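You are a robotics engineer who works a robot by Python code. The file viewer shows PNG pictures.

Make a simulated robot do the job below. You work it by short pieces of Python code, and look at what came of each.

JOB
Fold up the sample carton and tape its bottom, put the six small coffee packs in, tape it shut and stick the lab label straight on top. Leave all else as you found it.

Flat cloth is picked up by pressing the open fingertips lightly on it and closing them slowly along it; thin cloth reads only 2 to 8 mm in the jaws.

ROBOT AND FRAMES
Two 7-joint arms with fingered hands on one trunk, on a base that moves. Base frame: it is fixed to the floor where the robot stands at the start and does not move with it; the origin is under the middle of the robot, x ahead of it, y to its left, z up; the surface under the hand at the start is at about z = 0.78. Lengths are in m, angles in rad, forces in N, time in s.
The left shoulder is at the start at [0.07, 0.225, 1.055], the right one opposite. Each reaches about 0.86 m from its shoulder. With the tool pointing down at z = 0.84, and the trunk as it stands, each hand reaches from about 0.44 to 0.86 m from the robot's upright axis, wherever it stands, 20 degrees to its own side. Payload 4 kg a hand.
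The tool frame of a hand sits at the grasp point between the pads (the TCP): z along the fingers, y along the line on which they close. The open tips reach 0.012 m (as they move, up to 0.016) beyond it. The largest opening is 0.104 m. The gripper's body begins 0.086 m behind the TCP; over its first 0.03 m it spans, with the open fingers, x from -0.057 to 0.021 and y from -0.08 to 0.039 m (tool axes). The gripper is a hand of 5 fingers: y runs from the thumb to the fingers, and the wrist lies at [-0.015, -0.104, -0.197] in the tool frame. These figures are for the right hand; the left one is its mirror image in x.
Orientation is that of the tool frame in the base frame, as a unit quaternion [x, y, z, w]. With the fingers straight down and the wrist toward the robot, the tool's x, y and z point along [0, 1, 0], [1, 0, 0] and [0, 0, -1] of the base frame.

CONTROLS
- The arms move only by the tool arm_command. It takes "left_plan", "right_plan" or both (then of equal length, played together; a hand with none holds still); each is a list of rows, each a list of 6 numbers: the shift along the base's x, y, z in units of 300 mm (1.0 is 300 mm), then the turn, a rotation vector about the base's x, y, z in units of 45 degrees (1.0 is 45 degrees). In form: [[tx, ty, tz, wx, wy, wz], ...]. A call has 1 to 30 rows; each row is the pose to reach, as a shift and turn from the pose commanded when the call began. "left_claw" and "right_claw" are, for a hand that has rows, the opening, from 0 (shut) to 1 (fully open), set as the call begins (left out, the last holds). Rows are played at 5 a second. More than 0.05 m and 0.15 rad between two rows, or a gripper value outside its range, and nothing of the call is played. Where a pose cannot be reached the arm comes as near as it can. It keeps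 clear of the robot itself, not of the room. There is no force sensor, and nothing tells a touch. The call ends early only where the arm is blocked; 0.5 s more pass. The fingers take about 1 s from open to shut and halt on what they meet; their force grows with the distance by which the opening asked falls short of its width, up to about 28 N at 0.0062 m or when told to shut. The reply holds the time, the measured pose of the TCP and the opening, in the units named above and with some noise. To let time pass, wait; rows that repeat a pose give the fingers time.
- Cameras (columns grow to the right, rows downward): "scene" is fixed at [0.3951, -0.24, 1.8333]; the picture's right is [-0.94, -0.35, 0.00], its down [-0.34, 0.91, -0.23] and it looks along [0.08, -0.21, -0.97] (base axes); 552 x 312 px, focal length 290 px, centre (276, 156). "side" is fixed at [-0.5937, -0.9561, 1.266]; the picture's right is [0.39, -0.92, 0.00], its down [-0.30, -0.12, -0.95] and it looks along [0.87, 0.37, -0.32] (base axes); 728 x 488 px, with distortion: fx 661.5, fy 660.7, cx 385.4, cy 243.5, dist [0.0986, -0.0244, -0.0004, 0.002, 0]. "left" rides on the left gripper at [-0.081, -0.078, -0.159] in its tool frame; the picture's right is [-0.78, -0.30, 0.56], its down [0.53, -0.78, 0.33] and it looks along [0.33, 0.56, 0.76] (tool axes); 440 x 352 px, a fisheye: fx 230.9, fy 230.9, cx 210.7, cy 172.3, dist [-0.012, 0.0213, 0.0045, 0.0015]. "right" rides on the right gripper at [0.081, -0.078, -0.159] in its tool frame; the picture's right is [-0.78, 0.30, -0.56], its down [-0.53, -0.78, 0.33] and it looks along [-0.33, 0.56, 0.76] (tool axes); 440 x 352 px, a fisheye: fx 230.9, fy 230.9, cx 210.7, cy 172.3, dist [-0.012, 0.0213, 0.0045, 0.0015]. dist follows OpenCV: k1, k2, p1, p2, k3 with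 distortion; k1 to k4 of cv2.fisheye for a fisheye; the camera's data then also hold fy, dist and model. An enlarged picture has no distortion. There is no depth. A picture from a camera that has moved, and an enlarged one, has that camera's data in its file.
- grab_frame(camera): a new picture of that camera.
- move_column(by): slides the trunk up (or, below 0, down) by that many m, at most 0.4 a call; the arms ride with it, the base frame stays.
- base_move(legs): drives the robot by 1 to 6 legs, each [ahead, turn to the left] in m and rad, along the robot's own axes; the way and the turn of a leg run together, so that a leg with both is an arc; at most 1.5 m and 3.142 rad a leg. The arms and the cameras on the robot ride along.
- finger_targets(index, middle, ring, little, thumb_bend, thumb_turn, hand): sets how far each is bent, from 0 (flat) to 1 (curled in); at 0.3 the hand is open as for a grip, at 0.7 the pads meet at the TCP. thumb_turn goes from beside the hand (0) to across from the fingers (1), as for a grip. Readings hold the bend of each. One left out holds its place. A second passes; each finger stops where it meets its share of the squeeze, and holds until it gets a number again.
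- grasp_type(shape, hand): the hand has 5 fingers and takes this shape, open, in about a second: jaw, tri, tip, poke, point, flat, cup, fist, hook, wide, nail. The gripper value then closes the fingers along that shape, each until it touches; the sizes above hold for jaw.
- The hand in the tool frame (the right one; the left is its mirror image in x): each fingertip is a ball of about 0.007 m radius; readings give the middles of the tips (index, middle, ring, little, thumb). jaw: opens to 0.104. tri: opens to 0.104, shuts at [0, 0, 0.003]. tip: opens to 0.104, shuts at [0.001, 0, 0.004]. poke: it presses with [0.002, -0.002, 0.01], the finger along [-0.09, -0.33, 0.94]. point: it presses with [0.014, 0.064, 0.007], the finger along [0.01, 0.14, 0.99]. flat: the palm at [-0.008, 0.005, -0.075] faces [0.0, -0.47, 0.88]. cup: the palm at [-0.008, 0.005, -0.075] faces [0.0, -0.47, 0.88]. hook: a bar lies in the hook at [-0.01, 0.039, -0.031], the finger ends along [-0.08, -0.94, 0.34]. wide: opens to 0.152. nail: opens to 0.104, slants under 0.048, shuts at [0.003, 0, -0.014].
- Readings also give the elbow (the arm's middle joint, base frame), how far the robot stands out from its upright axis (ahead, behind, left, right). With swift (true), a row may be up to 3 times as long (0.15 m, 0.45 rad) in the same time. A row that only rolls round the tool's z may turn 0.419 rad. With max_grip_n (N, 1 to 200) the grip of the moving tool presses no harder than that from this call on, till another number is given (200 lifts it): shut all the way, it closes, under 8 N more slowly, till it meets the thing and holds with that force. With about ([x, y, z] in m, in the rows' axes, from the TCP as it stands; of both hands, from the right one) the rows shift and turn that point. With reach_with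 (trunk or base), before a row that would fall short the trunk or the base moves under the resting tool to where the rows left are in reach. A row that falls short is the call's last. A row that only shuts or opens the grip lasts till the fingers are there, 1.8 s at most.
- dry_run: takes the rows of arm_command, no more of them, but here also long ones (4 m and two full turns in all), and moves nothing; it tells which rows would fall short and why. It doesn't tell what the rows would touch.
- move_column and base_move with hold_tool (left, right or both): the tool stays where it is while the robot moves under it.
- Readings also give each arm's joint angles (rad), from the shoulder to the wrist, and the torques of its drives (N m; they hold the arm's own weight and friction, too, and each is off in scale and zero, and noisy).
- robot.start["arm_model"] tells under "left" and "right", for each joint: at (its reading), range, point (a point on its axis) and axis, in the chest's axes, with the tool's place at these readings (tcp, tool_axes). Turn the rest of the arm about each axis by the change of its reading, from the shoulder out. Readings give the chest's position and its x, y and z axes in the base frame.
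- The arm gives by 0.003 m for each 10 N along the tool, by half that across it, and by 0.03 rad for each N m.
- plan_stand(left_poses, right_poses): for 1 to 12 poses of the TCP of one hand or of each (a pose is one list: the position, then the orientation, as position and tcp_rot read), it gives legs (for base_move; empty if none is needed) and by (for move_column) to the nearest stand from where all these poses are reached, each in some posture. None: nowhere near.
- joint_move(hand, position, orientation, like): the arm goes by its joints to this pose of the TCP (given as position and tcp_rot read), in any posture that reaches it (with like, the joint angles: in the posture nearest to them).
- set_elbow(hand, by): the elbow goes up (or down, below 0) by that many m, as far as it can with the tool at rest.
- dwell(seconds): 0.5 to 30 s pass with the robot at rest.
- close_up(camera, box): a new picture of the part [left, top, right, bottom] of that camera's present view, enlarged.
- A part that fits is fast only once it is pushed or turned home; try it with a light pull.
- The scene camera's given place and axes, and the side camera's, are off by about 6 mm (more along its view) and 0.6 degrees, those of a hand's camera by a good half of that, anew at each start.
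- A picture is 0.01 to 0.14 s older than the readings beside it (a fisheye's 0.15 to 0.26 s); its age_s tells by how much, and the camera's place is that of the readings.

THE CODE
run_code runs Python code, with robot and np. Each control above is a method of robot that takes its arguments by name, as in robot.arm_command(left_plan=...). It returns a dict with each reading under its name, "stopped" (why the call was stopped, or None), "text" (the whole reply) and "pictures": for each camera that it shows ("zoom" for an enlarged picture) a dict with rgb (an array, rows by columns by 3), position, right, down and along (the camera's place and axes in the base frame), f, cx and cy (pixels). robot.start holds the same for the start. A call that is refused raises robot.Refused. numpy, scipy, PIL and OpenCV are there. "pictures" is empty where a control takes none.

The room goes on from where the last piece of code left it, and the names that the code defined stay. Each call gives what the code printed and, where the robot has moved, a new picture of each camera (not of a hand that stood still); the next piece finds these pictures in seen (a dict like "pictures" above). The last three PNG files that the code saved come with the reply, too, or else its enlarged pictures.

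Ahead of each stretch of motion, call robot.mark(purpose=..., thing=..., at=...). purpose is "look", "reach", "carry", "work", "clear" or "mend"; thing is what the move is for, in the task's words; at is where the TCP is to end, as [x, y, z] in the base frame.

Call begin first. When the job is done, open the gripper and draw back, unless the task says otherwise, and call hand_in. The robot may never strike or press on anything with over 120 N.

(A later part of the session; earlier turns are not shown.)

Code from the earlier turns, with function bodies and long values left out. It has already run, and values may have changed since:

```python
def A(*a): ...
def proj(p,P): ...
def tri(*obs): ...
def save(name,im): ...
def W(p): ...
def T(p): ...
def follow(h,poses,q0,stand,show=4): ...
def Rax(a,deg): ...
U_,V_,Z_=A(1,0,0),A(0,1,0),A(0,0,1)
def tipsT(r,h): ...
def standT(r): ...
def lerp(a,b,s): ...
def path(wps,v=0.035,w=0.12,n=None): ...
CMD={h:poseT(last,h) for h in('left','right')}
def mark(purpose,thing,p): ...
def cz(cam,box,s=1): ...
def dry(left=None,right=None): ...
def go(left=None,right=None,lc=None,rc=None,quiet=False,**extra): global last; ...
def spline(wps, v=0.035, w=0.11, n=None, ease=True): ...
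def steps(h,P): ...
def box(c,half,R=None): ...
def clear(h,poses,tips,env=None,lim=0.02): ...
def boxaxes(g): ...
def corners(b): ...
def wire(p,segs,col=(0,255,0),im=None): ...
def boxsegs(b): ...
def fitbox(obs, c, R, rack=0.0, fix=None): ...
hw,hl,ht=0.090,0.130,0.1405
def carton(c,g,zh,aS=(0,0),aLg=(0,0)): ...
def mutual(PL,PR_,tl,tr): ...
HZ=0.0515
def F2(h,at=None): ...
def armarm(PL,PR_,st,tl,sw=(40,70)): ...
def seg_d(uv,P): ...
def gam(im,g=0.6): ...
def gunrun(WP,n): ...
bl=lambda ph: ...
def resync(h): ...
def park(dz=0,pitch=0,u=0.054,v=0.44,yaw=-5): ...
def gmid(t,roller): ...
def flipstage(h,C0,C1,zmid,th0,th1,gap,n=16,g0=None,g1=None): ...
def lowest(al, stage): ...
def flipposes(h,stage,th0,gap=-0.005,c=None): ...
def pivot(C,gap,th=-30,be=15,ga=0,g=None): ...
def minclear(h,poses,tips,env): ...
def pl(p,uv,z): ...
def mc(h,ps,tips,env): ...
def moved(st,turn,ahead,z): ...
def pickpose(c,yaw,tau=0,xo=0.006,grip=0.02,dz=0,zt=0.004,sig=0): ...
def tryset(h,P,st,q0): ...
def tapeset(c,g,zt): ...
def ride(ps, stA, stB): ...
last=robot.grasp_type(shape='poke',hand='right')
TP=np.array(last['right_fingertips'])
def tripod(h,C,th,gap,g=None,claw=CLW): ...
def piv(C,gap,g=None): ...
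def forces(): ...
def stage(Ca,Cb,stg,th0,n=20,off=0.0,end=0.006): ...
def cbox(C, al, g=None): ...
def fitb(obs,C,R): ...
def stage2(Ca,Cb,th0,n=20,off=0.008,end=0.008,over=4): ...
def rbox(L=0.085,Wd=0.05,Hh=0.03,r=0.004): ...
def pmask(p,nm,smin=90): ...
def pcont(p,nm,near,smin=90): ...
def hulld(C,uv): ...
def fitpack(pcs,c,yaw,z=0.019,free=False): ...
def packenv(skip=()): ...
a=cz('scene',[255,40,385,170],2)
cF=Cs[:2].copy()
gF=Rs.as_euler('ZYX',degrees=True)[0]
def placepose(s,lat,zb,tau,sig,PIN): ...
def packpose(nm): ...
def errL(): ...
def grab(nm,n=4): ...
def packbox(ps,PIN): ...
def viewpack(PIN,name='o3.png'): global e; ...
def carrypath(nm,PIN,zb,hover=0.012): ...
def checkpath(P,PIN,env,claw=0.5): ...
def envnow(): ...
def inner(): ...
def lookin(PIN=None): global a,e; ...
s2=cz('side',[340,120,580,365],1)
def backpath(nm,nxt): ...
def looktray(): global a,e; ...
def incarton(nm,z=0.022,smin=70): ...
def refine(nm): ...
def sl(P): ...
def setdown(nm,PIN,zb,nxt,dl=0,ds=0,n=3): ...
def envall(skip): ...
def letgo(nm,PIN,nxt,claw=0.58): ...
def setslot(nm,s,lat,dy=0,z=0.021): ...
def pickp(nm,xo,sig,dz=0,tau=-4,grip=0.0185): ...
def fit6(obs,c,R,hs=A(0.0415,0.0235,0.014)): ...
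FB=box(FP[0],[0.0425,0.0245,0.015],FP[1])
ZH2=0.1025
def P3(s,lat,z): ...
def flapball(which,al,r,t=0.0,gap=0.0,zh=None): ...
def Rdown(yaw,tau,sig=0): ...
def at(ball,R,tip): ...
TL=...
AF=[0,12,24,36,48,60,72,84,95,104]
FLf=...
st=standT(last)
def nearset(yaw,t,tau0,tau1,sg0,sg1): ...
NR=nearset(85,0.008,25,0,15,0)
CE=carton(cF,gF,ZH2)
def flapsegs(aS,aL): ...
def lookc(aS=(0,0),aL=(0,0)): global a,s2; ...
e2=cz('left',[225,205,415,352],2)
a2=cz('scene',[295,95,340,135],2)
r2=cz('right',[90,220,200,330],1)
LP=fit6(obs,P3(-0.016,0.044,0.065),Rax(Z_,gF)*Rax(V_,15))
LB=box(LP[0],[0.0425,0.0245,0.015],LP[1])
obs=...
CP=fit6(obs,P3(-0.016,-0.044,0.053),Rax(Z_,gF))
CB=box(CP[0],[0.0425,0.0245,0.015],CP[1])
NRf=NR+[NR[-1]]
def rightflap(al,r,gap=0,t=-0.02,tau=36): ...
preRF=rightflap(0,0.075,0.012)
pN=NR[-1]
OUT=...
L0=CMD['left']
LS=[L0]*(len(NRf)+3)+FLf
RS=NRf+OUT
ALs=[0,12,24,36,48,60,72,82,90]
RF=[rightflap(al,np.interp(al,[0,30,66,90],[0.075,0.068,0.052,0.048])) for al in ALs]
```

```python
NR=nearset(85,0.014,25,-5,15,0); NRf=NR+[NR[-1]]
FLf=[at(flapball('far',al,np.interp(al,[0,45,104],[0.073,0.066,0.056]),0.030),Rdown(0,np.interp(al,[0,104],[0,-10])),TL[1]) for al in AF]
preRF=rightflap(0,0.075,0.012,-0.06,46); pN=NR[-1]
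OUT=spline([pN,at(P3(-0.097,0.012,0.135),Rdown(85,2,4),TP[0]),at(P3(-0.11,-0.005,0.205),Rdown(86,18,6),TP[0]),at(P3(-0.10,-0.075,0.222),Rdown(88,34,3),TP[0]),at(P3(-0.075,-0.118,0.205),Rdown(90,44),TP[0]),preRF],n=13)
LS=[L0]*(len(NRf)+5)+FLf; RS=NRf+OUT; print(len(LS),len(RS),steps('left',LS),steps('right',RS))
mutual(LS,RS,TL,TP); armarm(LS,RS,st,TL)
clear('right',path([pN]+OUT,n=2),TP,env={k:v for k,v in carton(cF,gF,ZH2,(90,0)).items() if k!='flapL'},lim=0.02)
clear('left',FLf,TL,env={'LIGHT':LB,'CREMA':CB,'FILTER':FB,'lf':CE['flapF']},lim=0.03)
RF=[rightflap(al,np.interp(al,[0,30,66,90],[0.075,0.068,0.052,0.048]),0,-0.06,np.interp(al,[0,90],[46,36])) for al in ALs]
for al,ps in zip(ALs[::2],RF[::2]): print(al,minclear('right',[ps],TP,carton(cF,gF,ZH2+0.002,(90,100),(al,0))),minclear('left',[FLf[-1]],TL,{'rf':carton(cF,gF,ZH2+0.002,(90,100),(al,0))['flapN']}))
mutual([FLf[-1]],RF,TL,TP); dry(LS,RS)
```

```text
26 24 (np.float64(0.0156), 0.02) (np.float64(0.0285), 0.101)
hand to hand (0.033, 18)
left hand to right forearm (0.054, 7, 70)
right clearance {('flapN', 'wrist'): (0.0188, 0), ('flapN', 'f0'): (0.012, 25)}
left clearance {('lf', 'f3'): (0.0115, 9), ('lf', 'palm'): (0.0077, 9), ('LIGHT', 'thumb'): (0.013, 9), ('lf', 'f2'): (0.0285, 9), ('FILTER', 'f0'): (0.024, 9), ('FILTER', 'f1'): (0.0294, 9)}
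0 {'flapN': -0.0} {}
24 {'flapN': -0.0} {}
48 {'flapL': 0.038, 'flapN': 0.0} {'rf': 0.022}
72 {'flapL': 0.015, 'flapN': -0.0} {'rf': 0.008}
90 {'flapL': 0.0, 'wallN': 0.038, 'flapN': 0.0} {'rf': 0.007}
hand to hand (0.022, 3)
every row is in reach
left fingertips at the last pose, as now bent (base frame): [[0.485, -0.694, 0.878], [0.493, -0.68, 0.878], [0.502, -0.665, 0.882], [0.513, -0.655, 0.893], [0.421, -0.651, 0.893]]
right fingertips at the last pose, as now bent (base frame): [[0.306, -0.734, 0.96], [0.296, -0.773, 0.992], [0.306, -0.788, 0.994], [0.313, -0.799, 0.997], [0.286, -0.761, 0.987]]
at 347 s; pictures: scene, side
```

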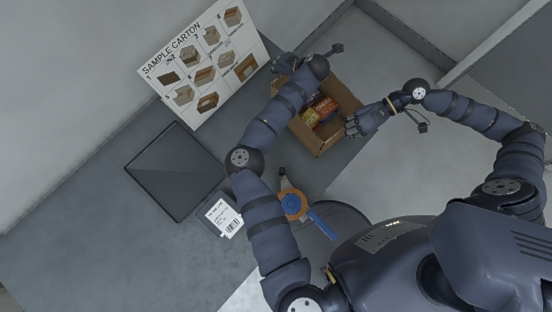

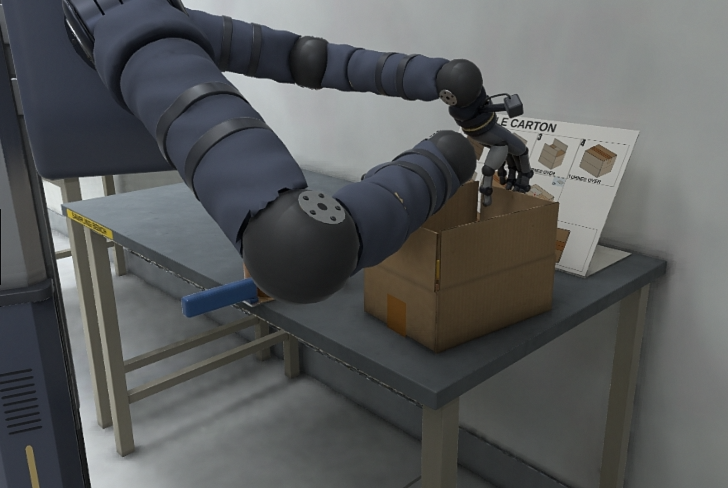

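```python
mark('work','short flaps of the carton',FLf[-1][0])
go(LS,RS); lookc((90,104))
e=cz('left',[100,80,440,352],2); save('o3.png',gam(e['rgb'],0.7))
```

```text
t 353.1 stopped None stand [-0.253  0.43  -0.382  0.463]
left p [0.2597 0.1577 0.1103] dp [-1.5 -0.8  2.2] dR [-0.2 -0.1 -0. ] w 0.0617 jaw [0.47, 0.46, 0.46, 0.47, 0.47, 1.0] 
   q [1.236, 0.042, -1.539, 1.251, 0.771, -1.442, 1.518] tau [15.85, 1.43, 5.64, 1.11, -0.54, 0.1, -0.04] elbow [0.19 0.49 0.35]
right p [0.1463 0.0395 0.1813] dp [-1.6 -0.9 -0.1] dR [-0.1 -0.   0. ] w 0.0002 poke [0.71, 0.93, 0.95, 0.96, 1.0, 1.0] 
   q [0.803, 0.651, -0.691, 0.925, -0.81, 1.758, 1.44] tau [11.32, 7.43, 6.28, 3.5, 1.07, 0.09, 0.01] elbow [-0.15 -0.06  0.29]
at 353 s; pictures: scene, right, left, side, o1.png, o2.png, o3.png
```

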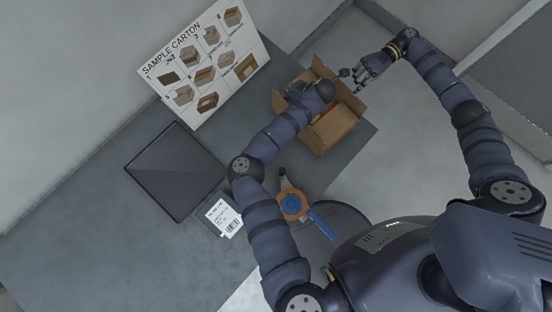

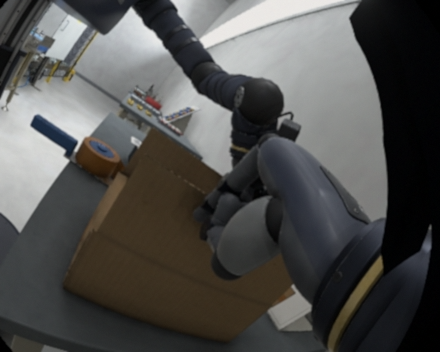

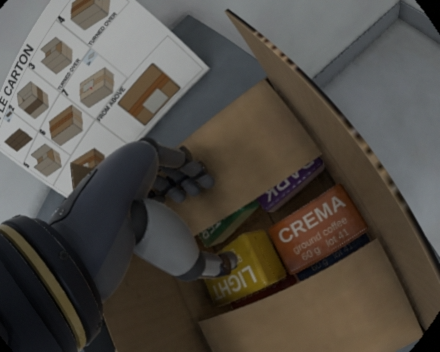

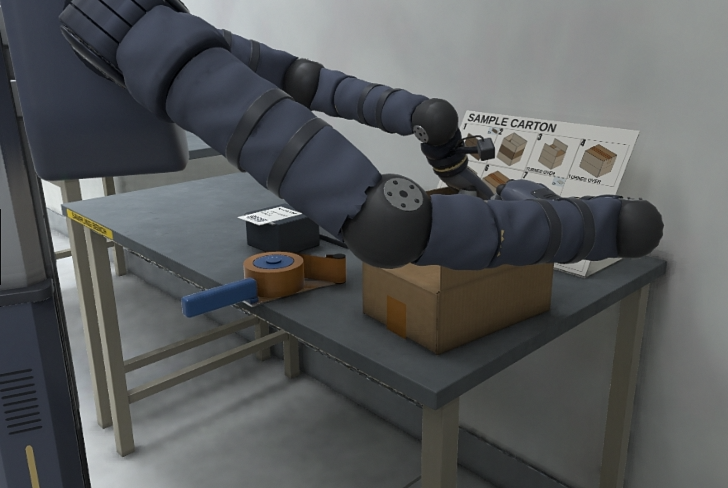

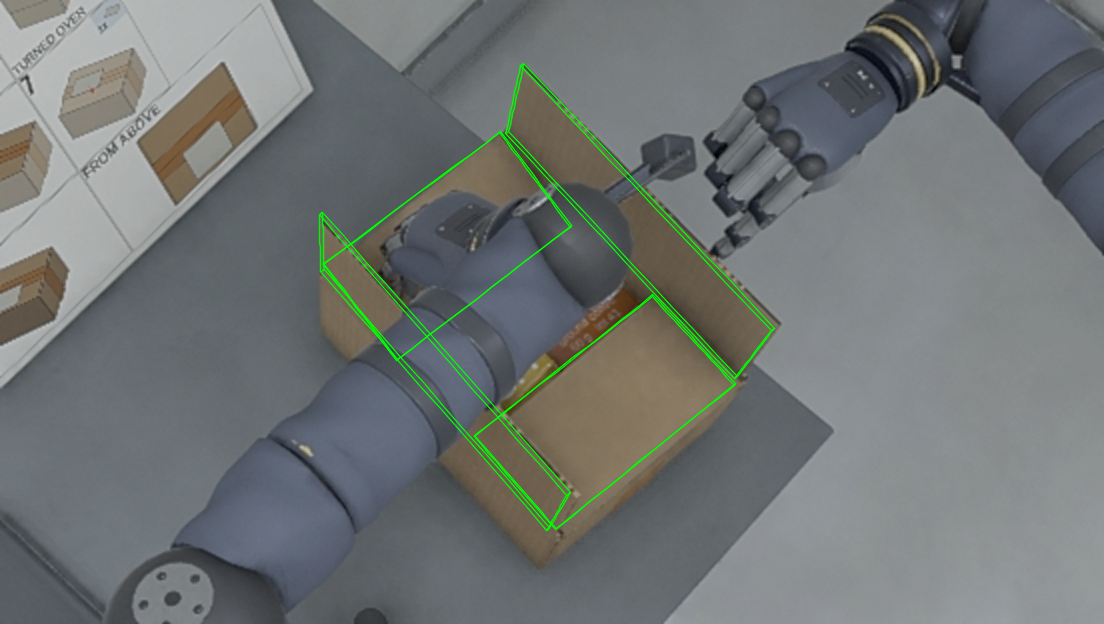

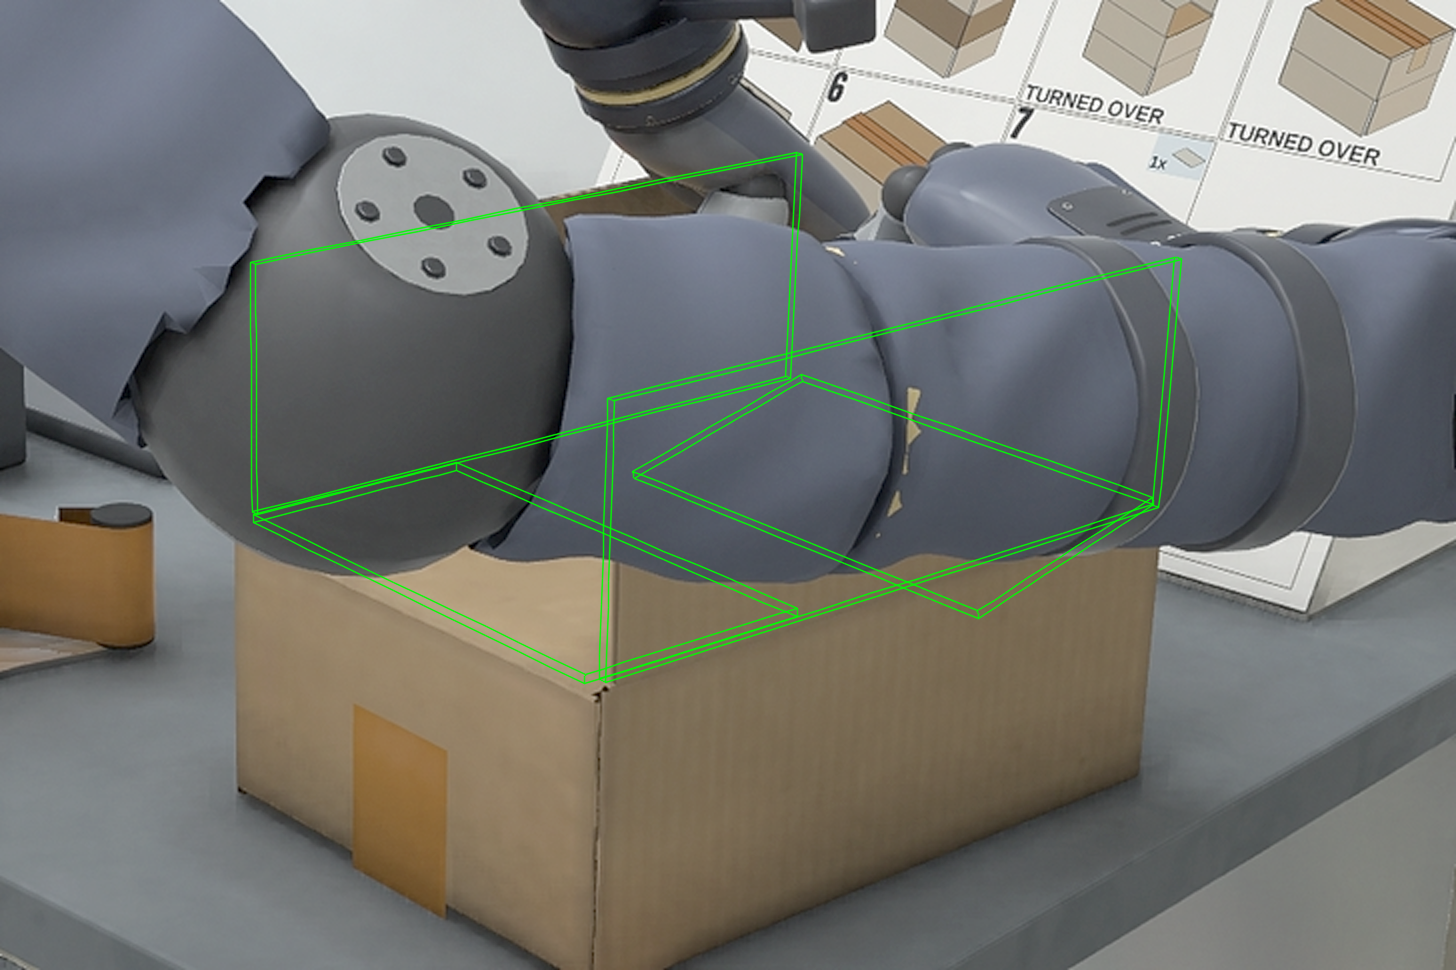

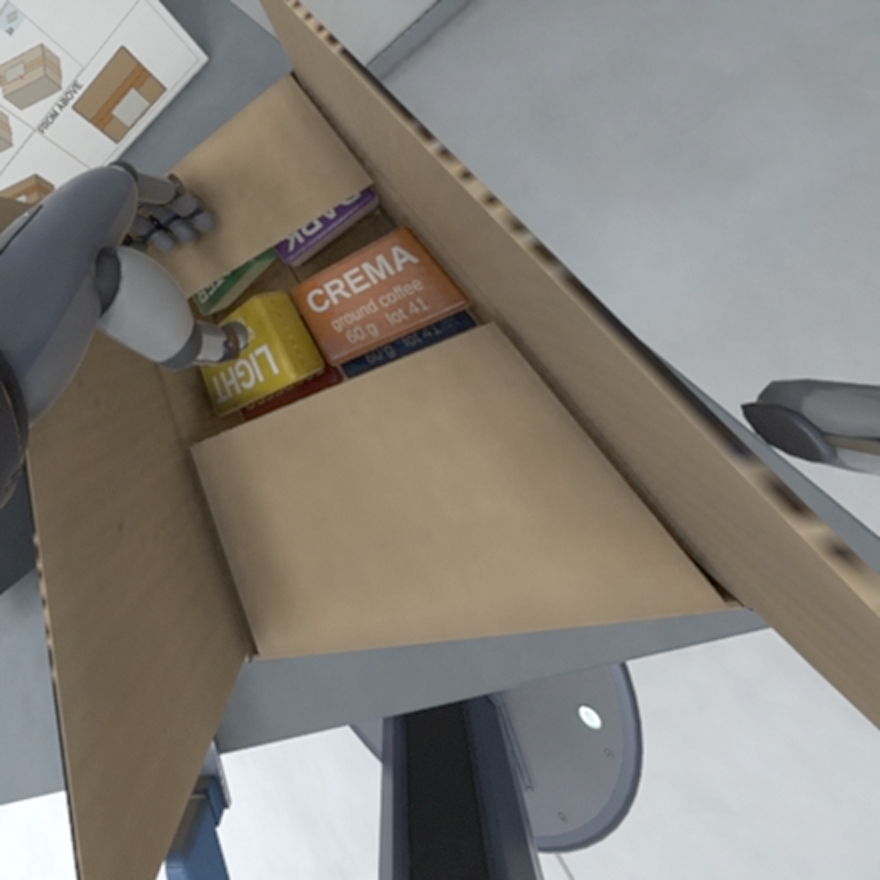

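```python
cF=cF+A(-0.002,-0.0015); gF+=0.6; b1,b2=boxaxes(gF)
RF=[rightflap(al,np.interp(al,[0,30,66,90],[0.075,0.068,0.053,0.05]),0,-0.058,np.interp(al,[0,90],[46,36])) for al in ALs]
mark('work','long flaps of the carton',RF[-1][0])
go(right=RF); lookc((90,104),(90,0))
e=cz('left',[100,80,440,352],2); save('o3.png',gam(e['rgb'],0.7))
```

```text
t 355.3 stopped None stand [-0.254  0.43  -0.382  0.464]
left p [0.2604 0.1587 0.1098] dp [-0.8  0.1  1.7] dR [-0.  -0.3  0.2] w 0.0621 jaw [0.46, 0.46, 0.46, 0.47, 0.47, 1.0] 
   q [1.236, 0.042, -1.541, 1.25, 0.77, -1.442, 1.517] tau [16.26, -0.02, 6.39, 1.92, -0.35, 0.44, -0.07] elbow [0.19 0.49 0.35]
right p [0.1579 0.1063 0.1164] dp [-0.1 -1.9  1.1] dR [ 0.3 -0.6  0.1] w 0.0002 poke [0.71, 0.93, 0.95, 0.96, 1.0, 1.0] 
   q [0.731, 0.607, -0.787, 1.094, -0.965, 1.525, 1.44] tau [9.84, 3.91, 4.9, 4.42, 0.67, -0.16, 0.11] elbow [-0.16 -0.04  0.26]
at 355 s; pictures: scene, right, side, o1.png, o2.png, o3.png
```

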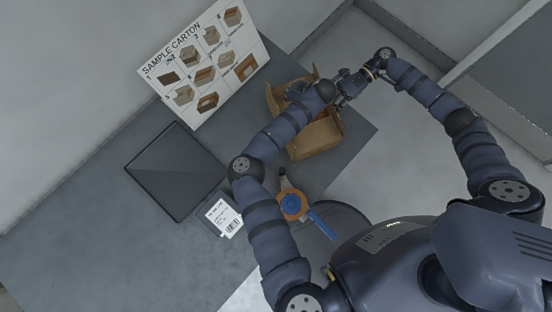

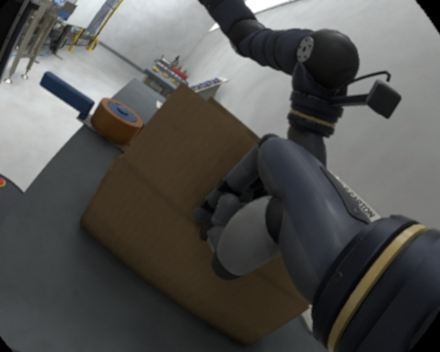

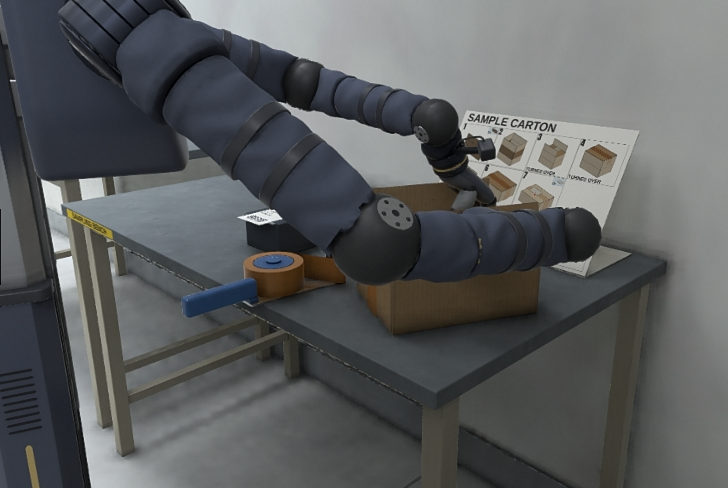

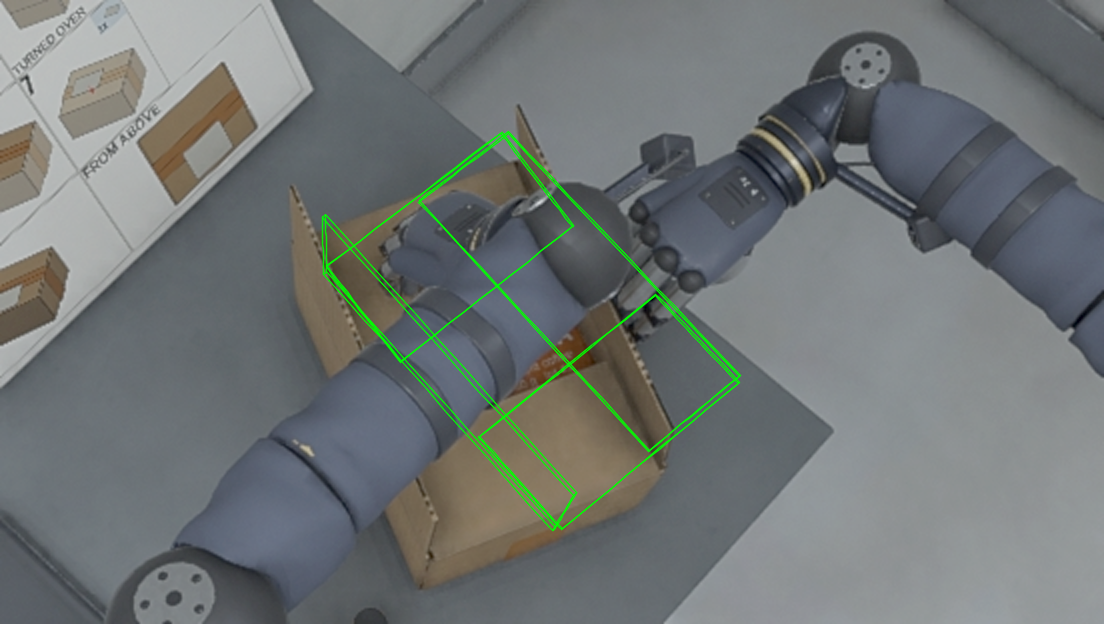

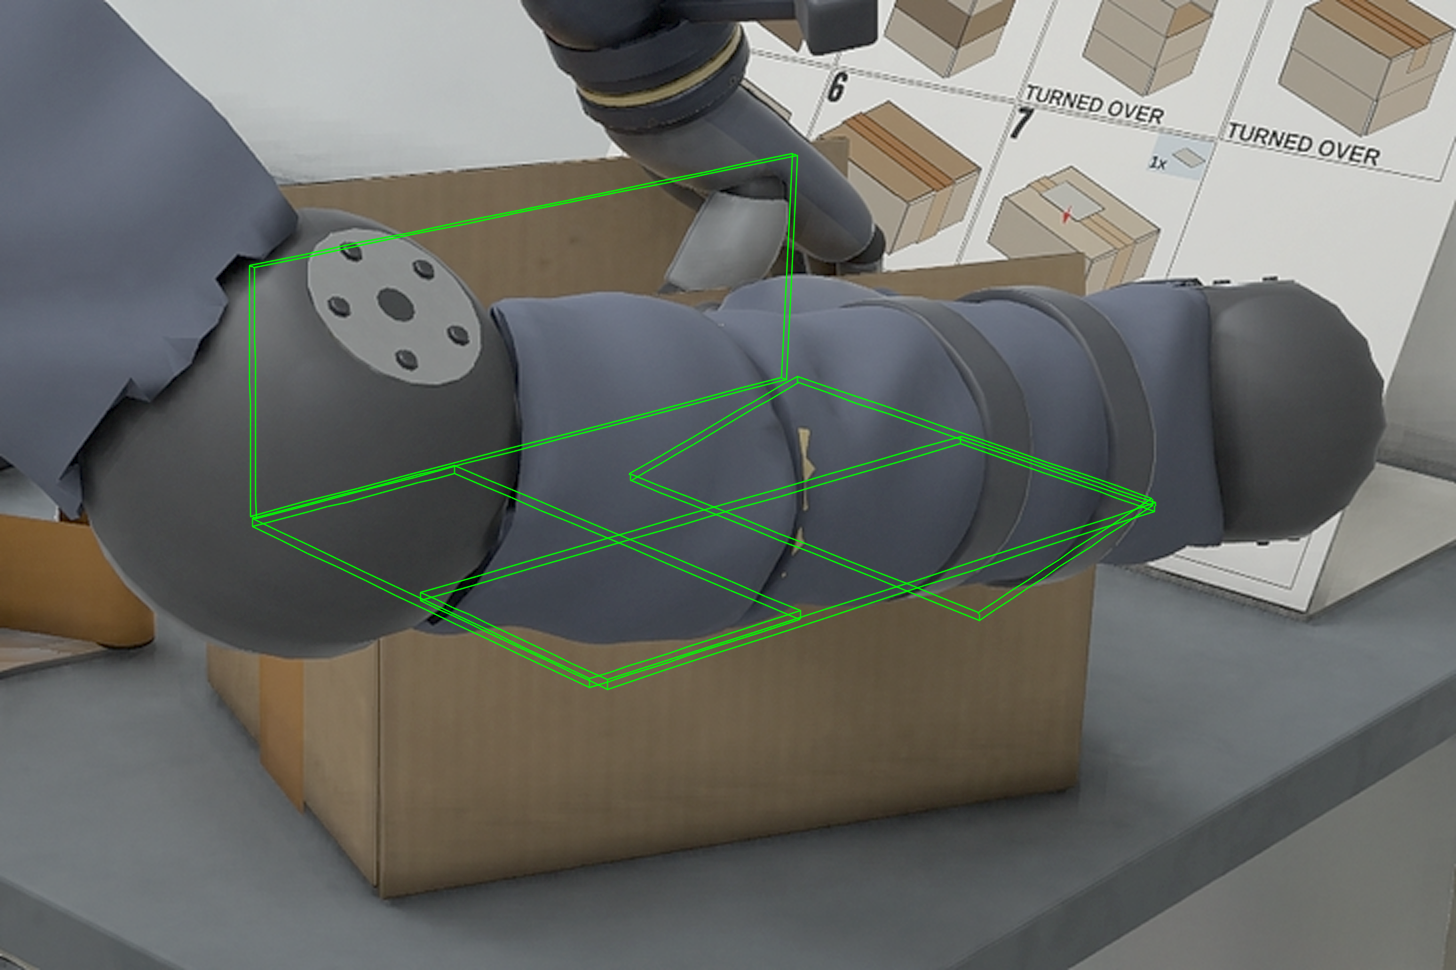

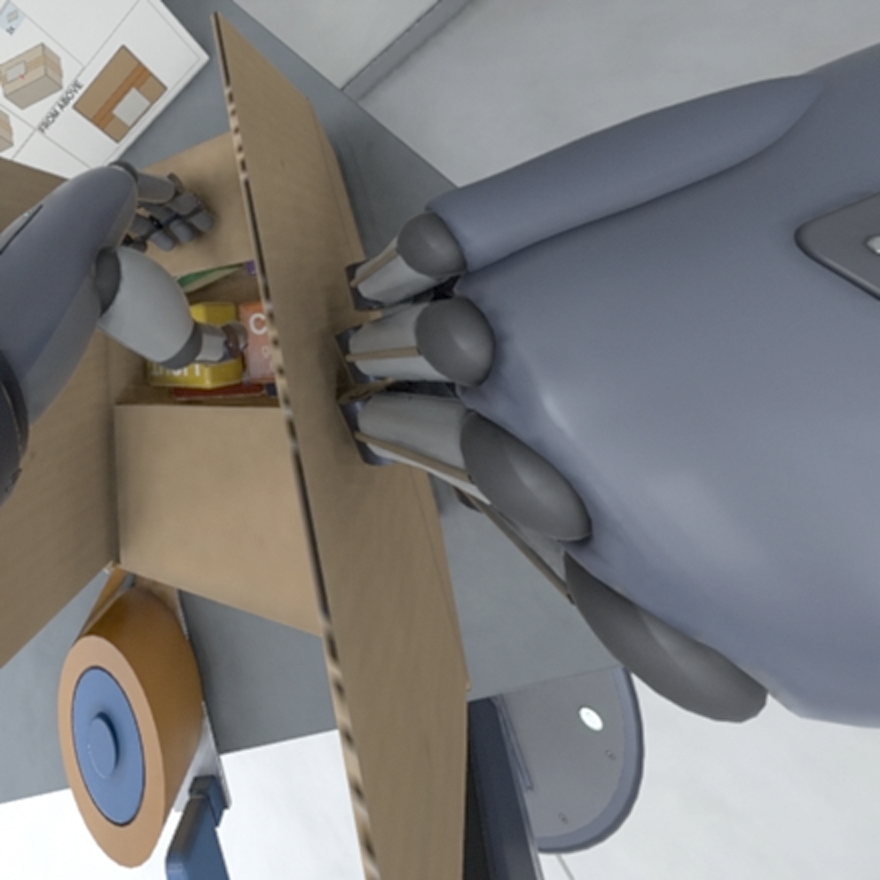

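```python
cOld,gOld=cF.copy(),gF
# near short flap angle from the earlier hand-camera picture (same camera pose)
for uv,t in(((191,446),0.086),((494,322),-0.086)):
    best=min((np.linalg.norm(proj(e,W(flapball('near',al,0.089,t,-0.007)))[0]-uv),al) for al in np.arange(70,115,0.5)); print('near flap',best)
obs=[(a,(420,588),(hw+0.002,hl+0.002,-HZ)),(a,(666,462),(-hw,hl,HZ)),(a,(430,556),(hw,hl,HZ)),(a,(292,187),(hw,-hl+0.003,HZ+0.089)),
     (s2,(385,897),(-hw-0.001,hl+0.001,-HZ)),(s2,(1078,788),(-hw-0.002,-hl-0.001,-HZ)),(s2,(208,690),(hw+0.001,hl+0.002,-HZ)),(e,(113,568),(hw,hl,HZ)),(e,(467,686),(-hw,hl,HZ))]
Cs,Rs,rk=fitbox(obs,A(0.225,0.195,0.0515),Rax(Z_,60),fix='table')
cF=Cs[:2].copy(); gF=Rs.as_euler('ZYX',degrees=True)[0]; b1,b2=boxaxes(gF)
for nm,h in(('L','left'),('R','right')): print(nm,[sl(t)+(round(float(t[2]),3),) for t in tipsT(last,h)])
for uv in((217,14),): print('right flap',min((np.linalg.norm(proj(e,W(flapball('right',al,0.089,0.127,-0.008,zh=ZH2+0.002)))[0]-uv),al) for al in np.arange(-10,40,0.5)))
for uv in((262,262),): print('far flap',min((seg_d(np.array(uv,float),proj(e,W(np.array([flapball('far',al,0.089,t,-0.007) for t in(-0.05,0,0.05)])))),al) for al in np.arange(70,125,0.5)))
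print(F2('right'),F2('left'))
save('o1.png',wire(a,flapsegs((90,100),(8,0)),im=gam(a['rgb'],0.7))); save('o3.png',wire(e,flapsegs((90,100),(8,0)),im=gam(e['rgb'],0.7)))
r2=cz('right',[60,70,330,350],2); save('o2.png',wire(r2,flapsegs((90,100),(8,0)),im=gam(r2['rgb'],0.6)))
```

```text
near flap (np.float64(2.5961481905023507), np.float64(92.5))
near flap (np.float64(5.115434509867202), np.float64(92.5))
centre [0.2349 0.1854 0.0518] yaw,pitch,roll [65.3  0.   0. ] rack -0.2 res mm [ 2.1  1.9 -0.6  1.4  1.9 -0.1  0.4 -1.4 -0.3  0.7 -0.5 -1.3  1.4  0.   0.2 -0.3 -1.8 -0.7]
L [(0.0721, -0.009, 0.099), (0.0663, 0.008, 0.1), (0.0626, 0.0243, 0.103), (0.0621, 0.039, 0.115), (-0.0042, -0.0253, 0.114)]
R [(-0.0394, -0.1041, 0.114), (-0.0191, -0.1315, 0.153), (-0.0014, -0.1335, 0.157), (0.0118, -0.1343, 0.16), (-0.0349, -0.1311, 0.148)]
right flap (np.float64(5.325638400158998), np.float64(9.0))
far flap (np.float64(6.428828859263386), np.float64(99.5))
(array([ 0.9,  3.7, -3.9]), array([0.7, 2.2, 1.2])) (array([-0.2, -1.6, -3.8]), array([0.9, 0.8, 2.5]))
at 355 s; pictures: o1.png, o3.png, o2.png
```

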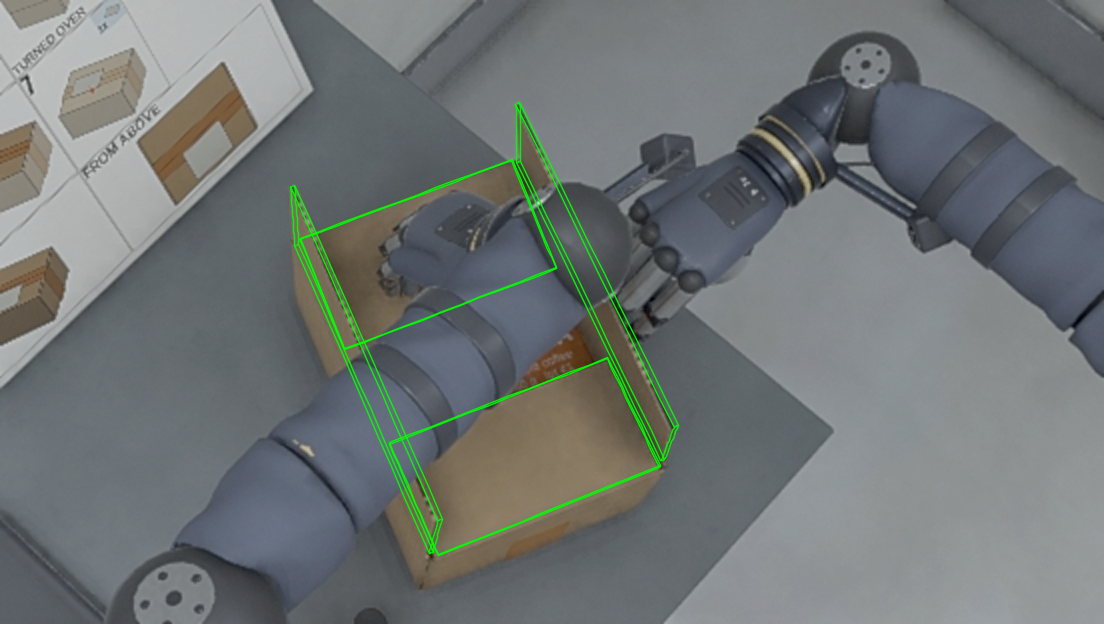

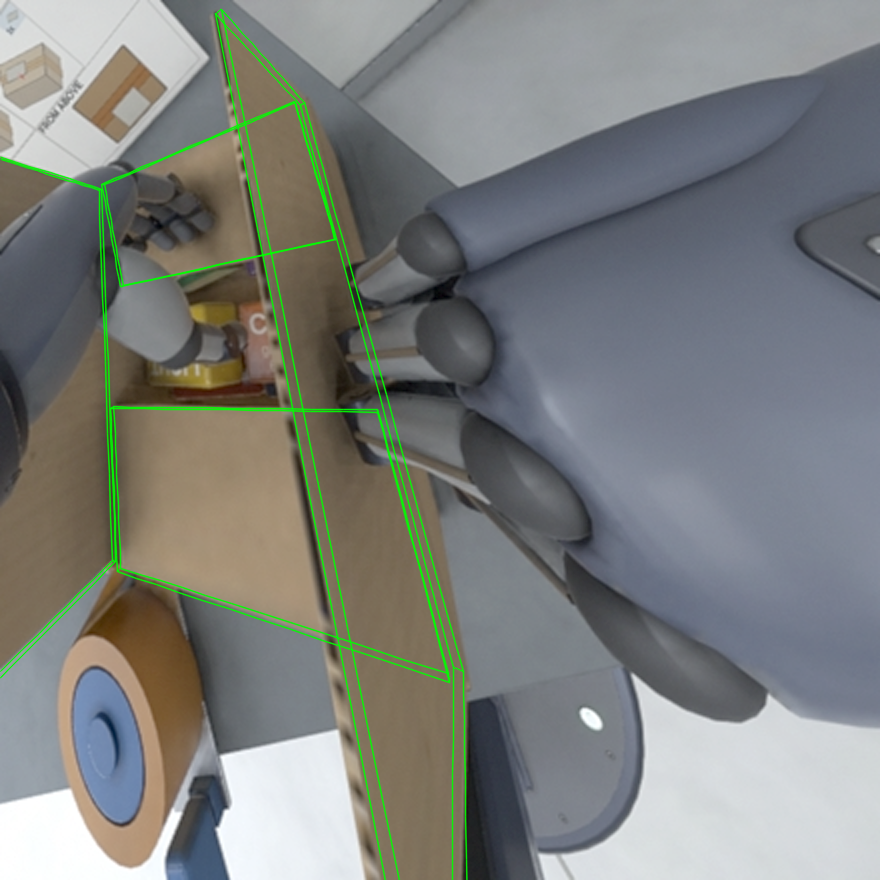

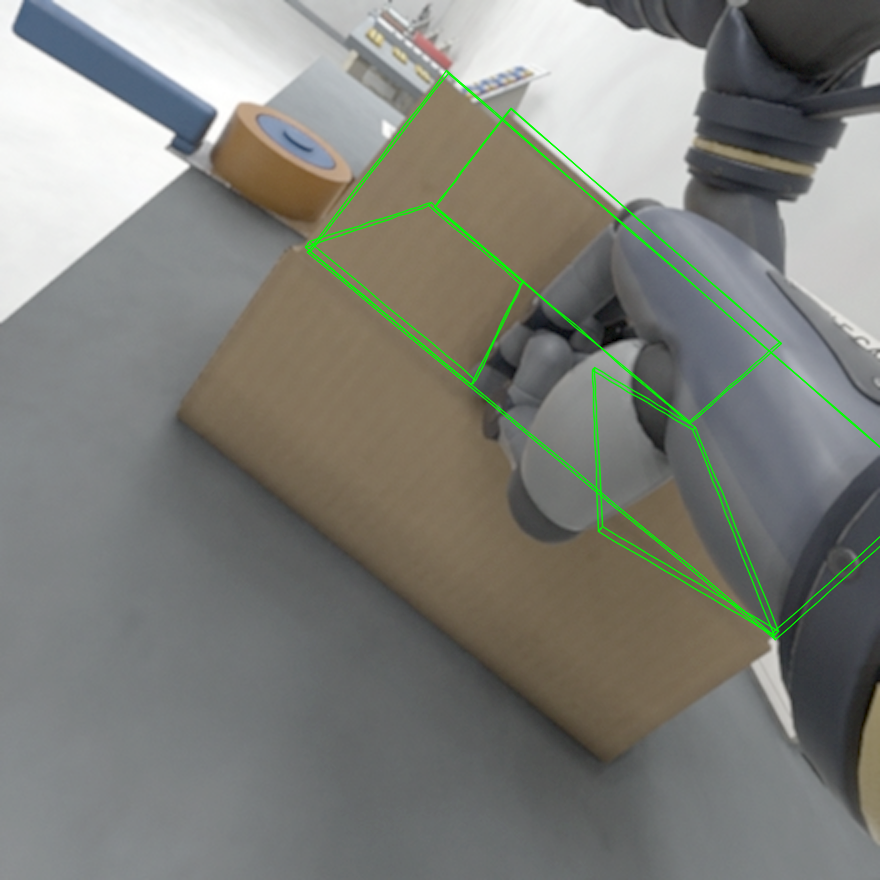

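```python
TL=np.array(last['left_fingertips'])
def brace(r,al,gap,t=0.031,tau=-10,sig=0): return at(flapball('far',al,r,t,gap),Rdown(0,tau,sig),TL[1])
BR=brace(0.018,95,0)
print([sl(t)+(round(float(t[2]),3),) for t in BR[0]+BR[1].apply(TL)])
for s_ in(-0.02,0.0,0.02):
  for t0,t1 in((46,36),(52,42)):
    RF=[rightflap(al,np.interp(al,[0,30,66,90],[0.078,0.072,0.056,0.052]),0,s_,np.interp(al,[0,90],[t0,t1])) for al in ALs]
    print(s_,t0,end=' '); mutual([BR],RF,TL,TP)
    print('   ',tryset('right',RF,standT(last),last['right_joint angles']),[minclear('right',[ps],TP,carton(cF,gF,ZH2+0.002,(90,100),(al,0))) for al,ps in zip(ALs[::4],RF[::4])])
print(minclear('left',[BR],TL,carton(cF,gF,ZH2,(90,95),(90,0))),tryset('left',[BR],standT(last),last['left_joint angles']))
```

```text
[(0.1124, 0.0131, 0.108), (0.1118, 0.031, 0.109), (0.1131, 0.0477, 0.112), (0.117, 0.0619, 0.124), (0.0348, 0.0198, 0.123)]
-0.02 46 hand to hand (0.028, 2)
    (np.float64(0.0), np.float64(0.79), array([ 0.6791,  0.6548, -0.8906,  1.343 , -0.9359,  1.0272,  1.617 ])) [{'flapN': 0.0}, {'flapN': 0.0}, {'flapL': 0.016, 'wallN': 0.038, 'flapN': -0.0}]
-0.02 52 hand to hand (0.035, 3)
    (np.float64(0.0), np.float64(0.75), array([ 0.6342,  0.6258, -0.839 ,  1.2793, -0.8417,  1.0785,  1.5078])) [{'flapN': 0.0}, {'flapN': 0.0}, {'flapL': 0.016, 'wallN': 0.033, 'flapN': -0.0}]
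0.0 46 hand to hand (0.026, 2)
    (np.float64(0.0), np.float64(0.75), array([ 0.7275,  0.6115, -0.8996,  1.2432, -0.9256,  1.068 ,  1.5922])) [{'flapN': 0.0}, {'flapN': 0.0}, {'flapL': 0.035, 'wallN': 0.038, 'flapN': -0.0}]
0.0 52 hand to hand (0.033, 3)
    (np.float64(0.0), np.float64(0.7), array([ 0.6879,  0.5832, -0.8513,  1.1763, -0.834 ,  1.1204,  1.4871])) [{'flapN': 0.0}, {'flapN': 0.0}, {'flapL': 0.035, 'wallN': 0.033, 'flapN': -0.0}]
0.02 46 hand to hand (0.026, 2)
    (np.float64(0.0), np.float64(0.71), array([ 0.7776,  0.5647, -0.9089,  1.1336, -0.9152,  1.1112,  1.5626])) [{'flapN': 0.0}, {'flapN': 0.0}, {'flapR': 0.025, 'wallN': 0.038, 'flapN': -0.0}]
0.02 52 hand to hand (0.033, 3)
    (np.float64(0.0), np.float64(0.66), array([ 0.7436,  0.5365, -0.8642,  1.0621, -0.8258,  1.1656,  1.4611])) [{'flapN': 0.0}, {'flapN': 0.0}, {'flapR': 0.025, 'wallN': 0.033, 'flapN': -0.0}]
{'wallR': 0.011, 'flapR': -0.001, 'flapN': 0.008, 'wallF': 0.027, 'flapF': 0.013} (np.float64(0.0), np.float64(0.53), array([ 1.2693,  0.1336, -1.5127,  1.1884,  0.8681, -1.2402,  1.1005]))
at 355 s; pictures: none, as the robot has not moved
```

```python
SR=0.015
L0=CMD['left']; BRc=brace(0.018,93,-0.005)
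PL=spline([L0,(L0[0]+A(0.003,0.003,0.026),lerp(L0,BRc,0.25)[1]),(BRc[0]+A(0,0,0.024),lerp(L0,BRc,0.95)[1]),BRc],n=9)
R0=CMD['right']; preRF=rightflap(0,0.078,0.008,SR,50)
PR=spline([R0,(R0[0]-b2*0.022+A(0,0,0.015),lerp(R0,preRF,0.25)[1]),(preRF[0]-b2*0.008,lerp(R0,preRF,0.9)[1]),preRF],n=9)
print(steps('left',PL),steps('right',PR)); mutual(PL,PR,TL,TP)
clear('right',PR,TP,env=carton(cF,gF,ZH2,(92,100),(0,0))); clear('left',PL,TL,env={k:v for k,v in carton(cF,gF,ZH2,(92,100),(0,0)).items() if k!='flapR'})
mark('mend','sample carton',PL[-1][0])
go(PL,PR); print(F2('left'),[sl(t)+(round(float(t[2]),3),) for t in tipsT(last,'left')]); lookc((92,95),(0,0))
e=cz('left',[100,80,440,352],2); save('o3.png',wire(e,flapsegs((92,95),(0,0)),im=gam(e['rgb'],0.7)))
```

```text
(np.float64(0.0166), 0.049) (np.float64(0.0205), 0.053)
hand to hand (0.047, 8)
right clearance {('wallN', 'f0'): (0.0162, 0), ('flapN', 'f0'): (0.008, 8), ('flapN', 'f1'): (0.002, 0), ('flapN', 'f2'): (0.0065, 0), ('flapN', 'f3'): (0.0138, 0)}
left clearance {('flapF', 'f3'): (0.0115, 8), ('wallR', 'f0'): (0.0092, 8), ('wallR', 'f1'): (0.0092, 8), ('wallR', 'f2'): (0.0092, 8), ('flapF', 'palm'): (0.0102, 8), ('wallR', 'f3'): (0.0138, 8)}
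t 357.5 stopped None stand [-0.254  0.431 -0.382  0.467]
left p [0.313  0.1723 0.1179] dp [1.3 0.6 2.8] dR [-0.4 -0.6  0.2] w 0.0613 jaw [0.46, 0.47, 0.46, 0.47, 0.47, 1.0] 
   q [1.253, 0.133, -1.503, 1.189, 0.84, -1.236, 1.107] tau [14.4, 1.04, 4.37, 1.81, 0.12, 0.19, -0.08] elbow [0.2  0.52 0.36]
right p [0.2026 0.0804 0.1839] dp [-1.3  1.  -0.3] dR [-0.2 -0.1 -0.1] w 0.0002 poke [0.71, 0.93, 0.95, 0.96, 1.0, 1.0] 
   q [0.661, 0.627, -0.599, 1.126, -0.798, 1.358, 1.525] tau [11.04, 8.64, 6.67, 4.81, 1.1, 0.0, 0.12] elbow [-0.17 -0.04  0.26]
(array([-1.1, -0.6, -7.6]), array([0.9, 0.9, 2.7])) [(0.1135, 0.0152, 0.108), (0.1134, 0.0322, 0.108), (0.1146, 0.0489, 0.111), (0.1182, 0.0632, 0.123), (0.0362, 0.0207, 0.121)]
at 358 s; pictures: scene, right, left, side, o1.png, o2.png, o3.png
```

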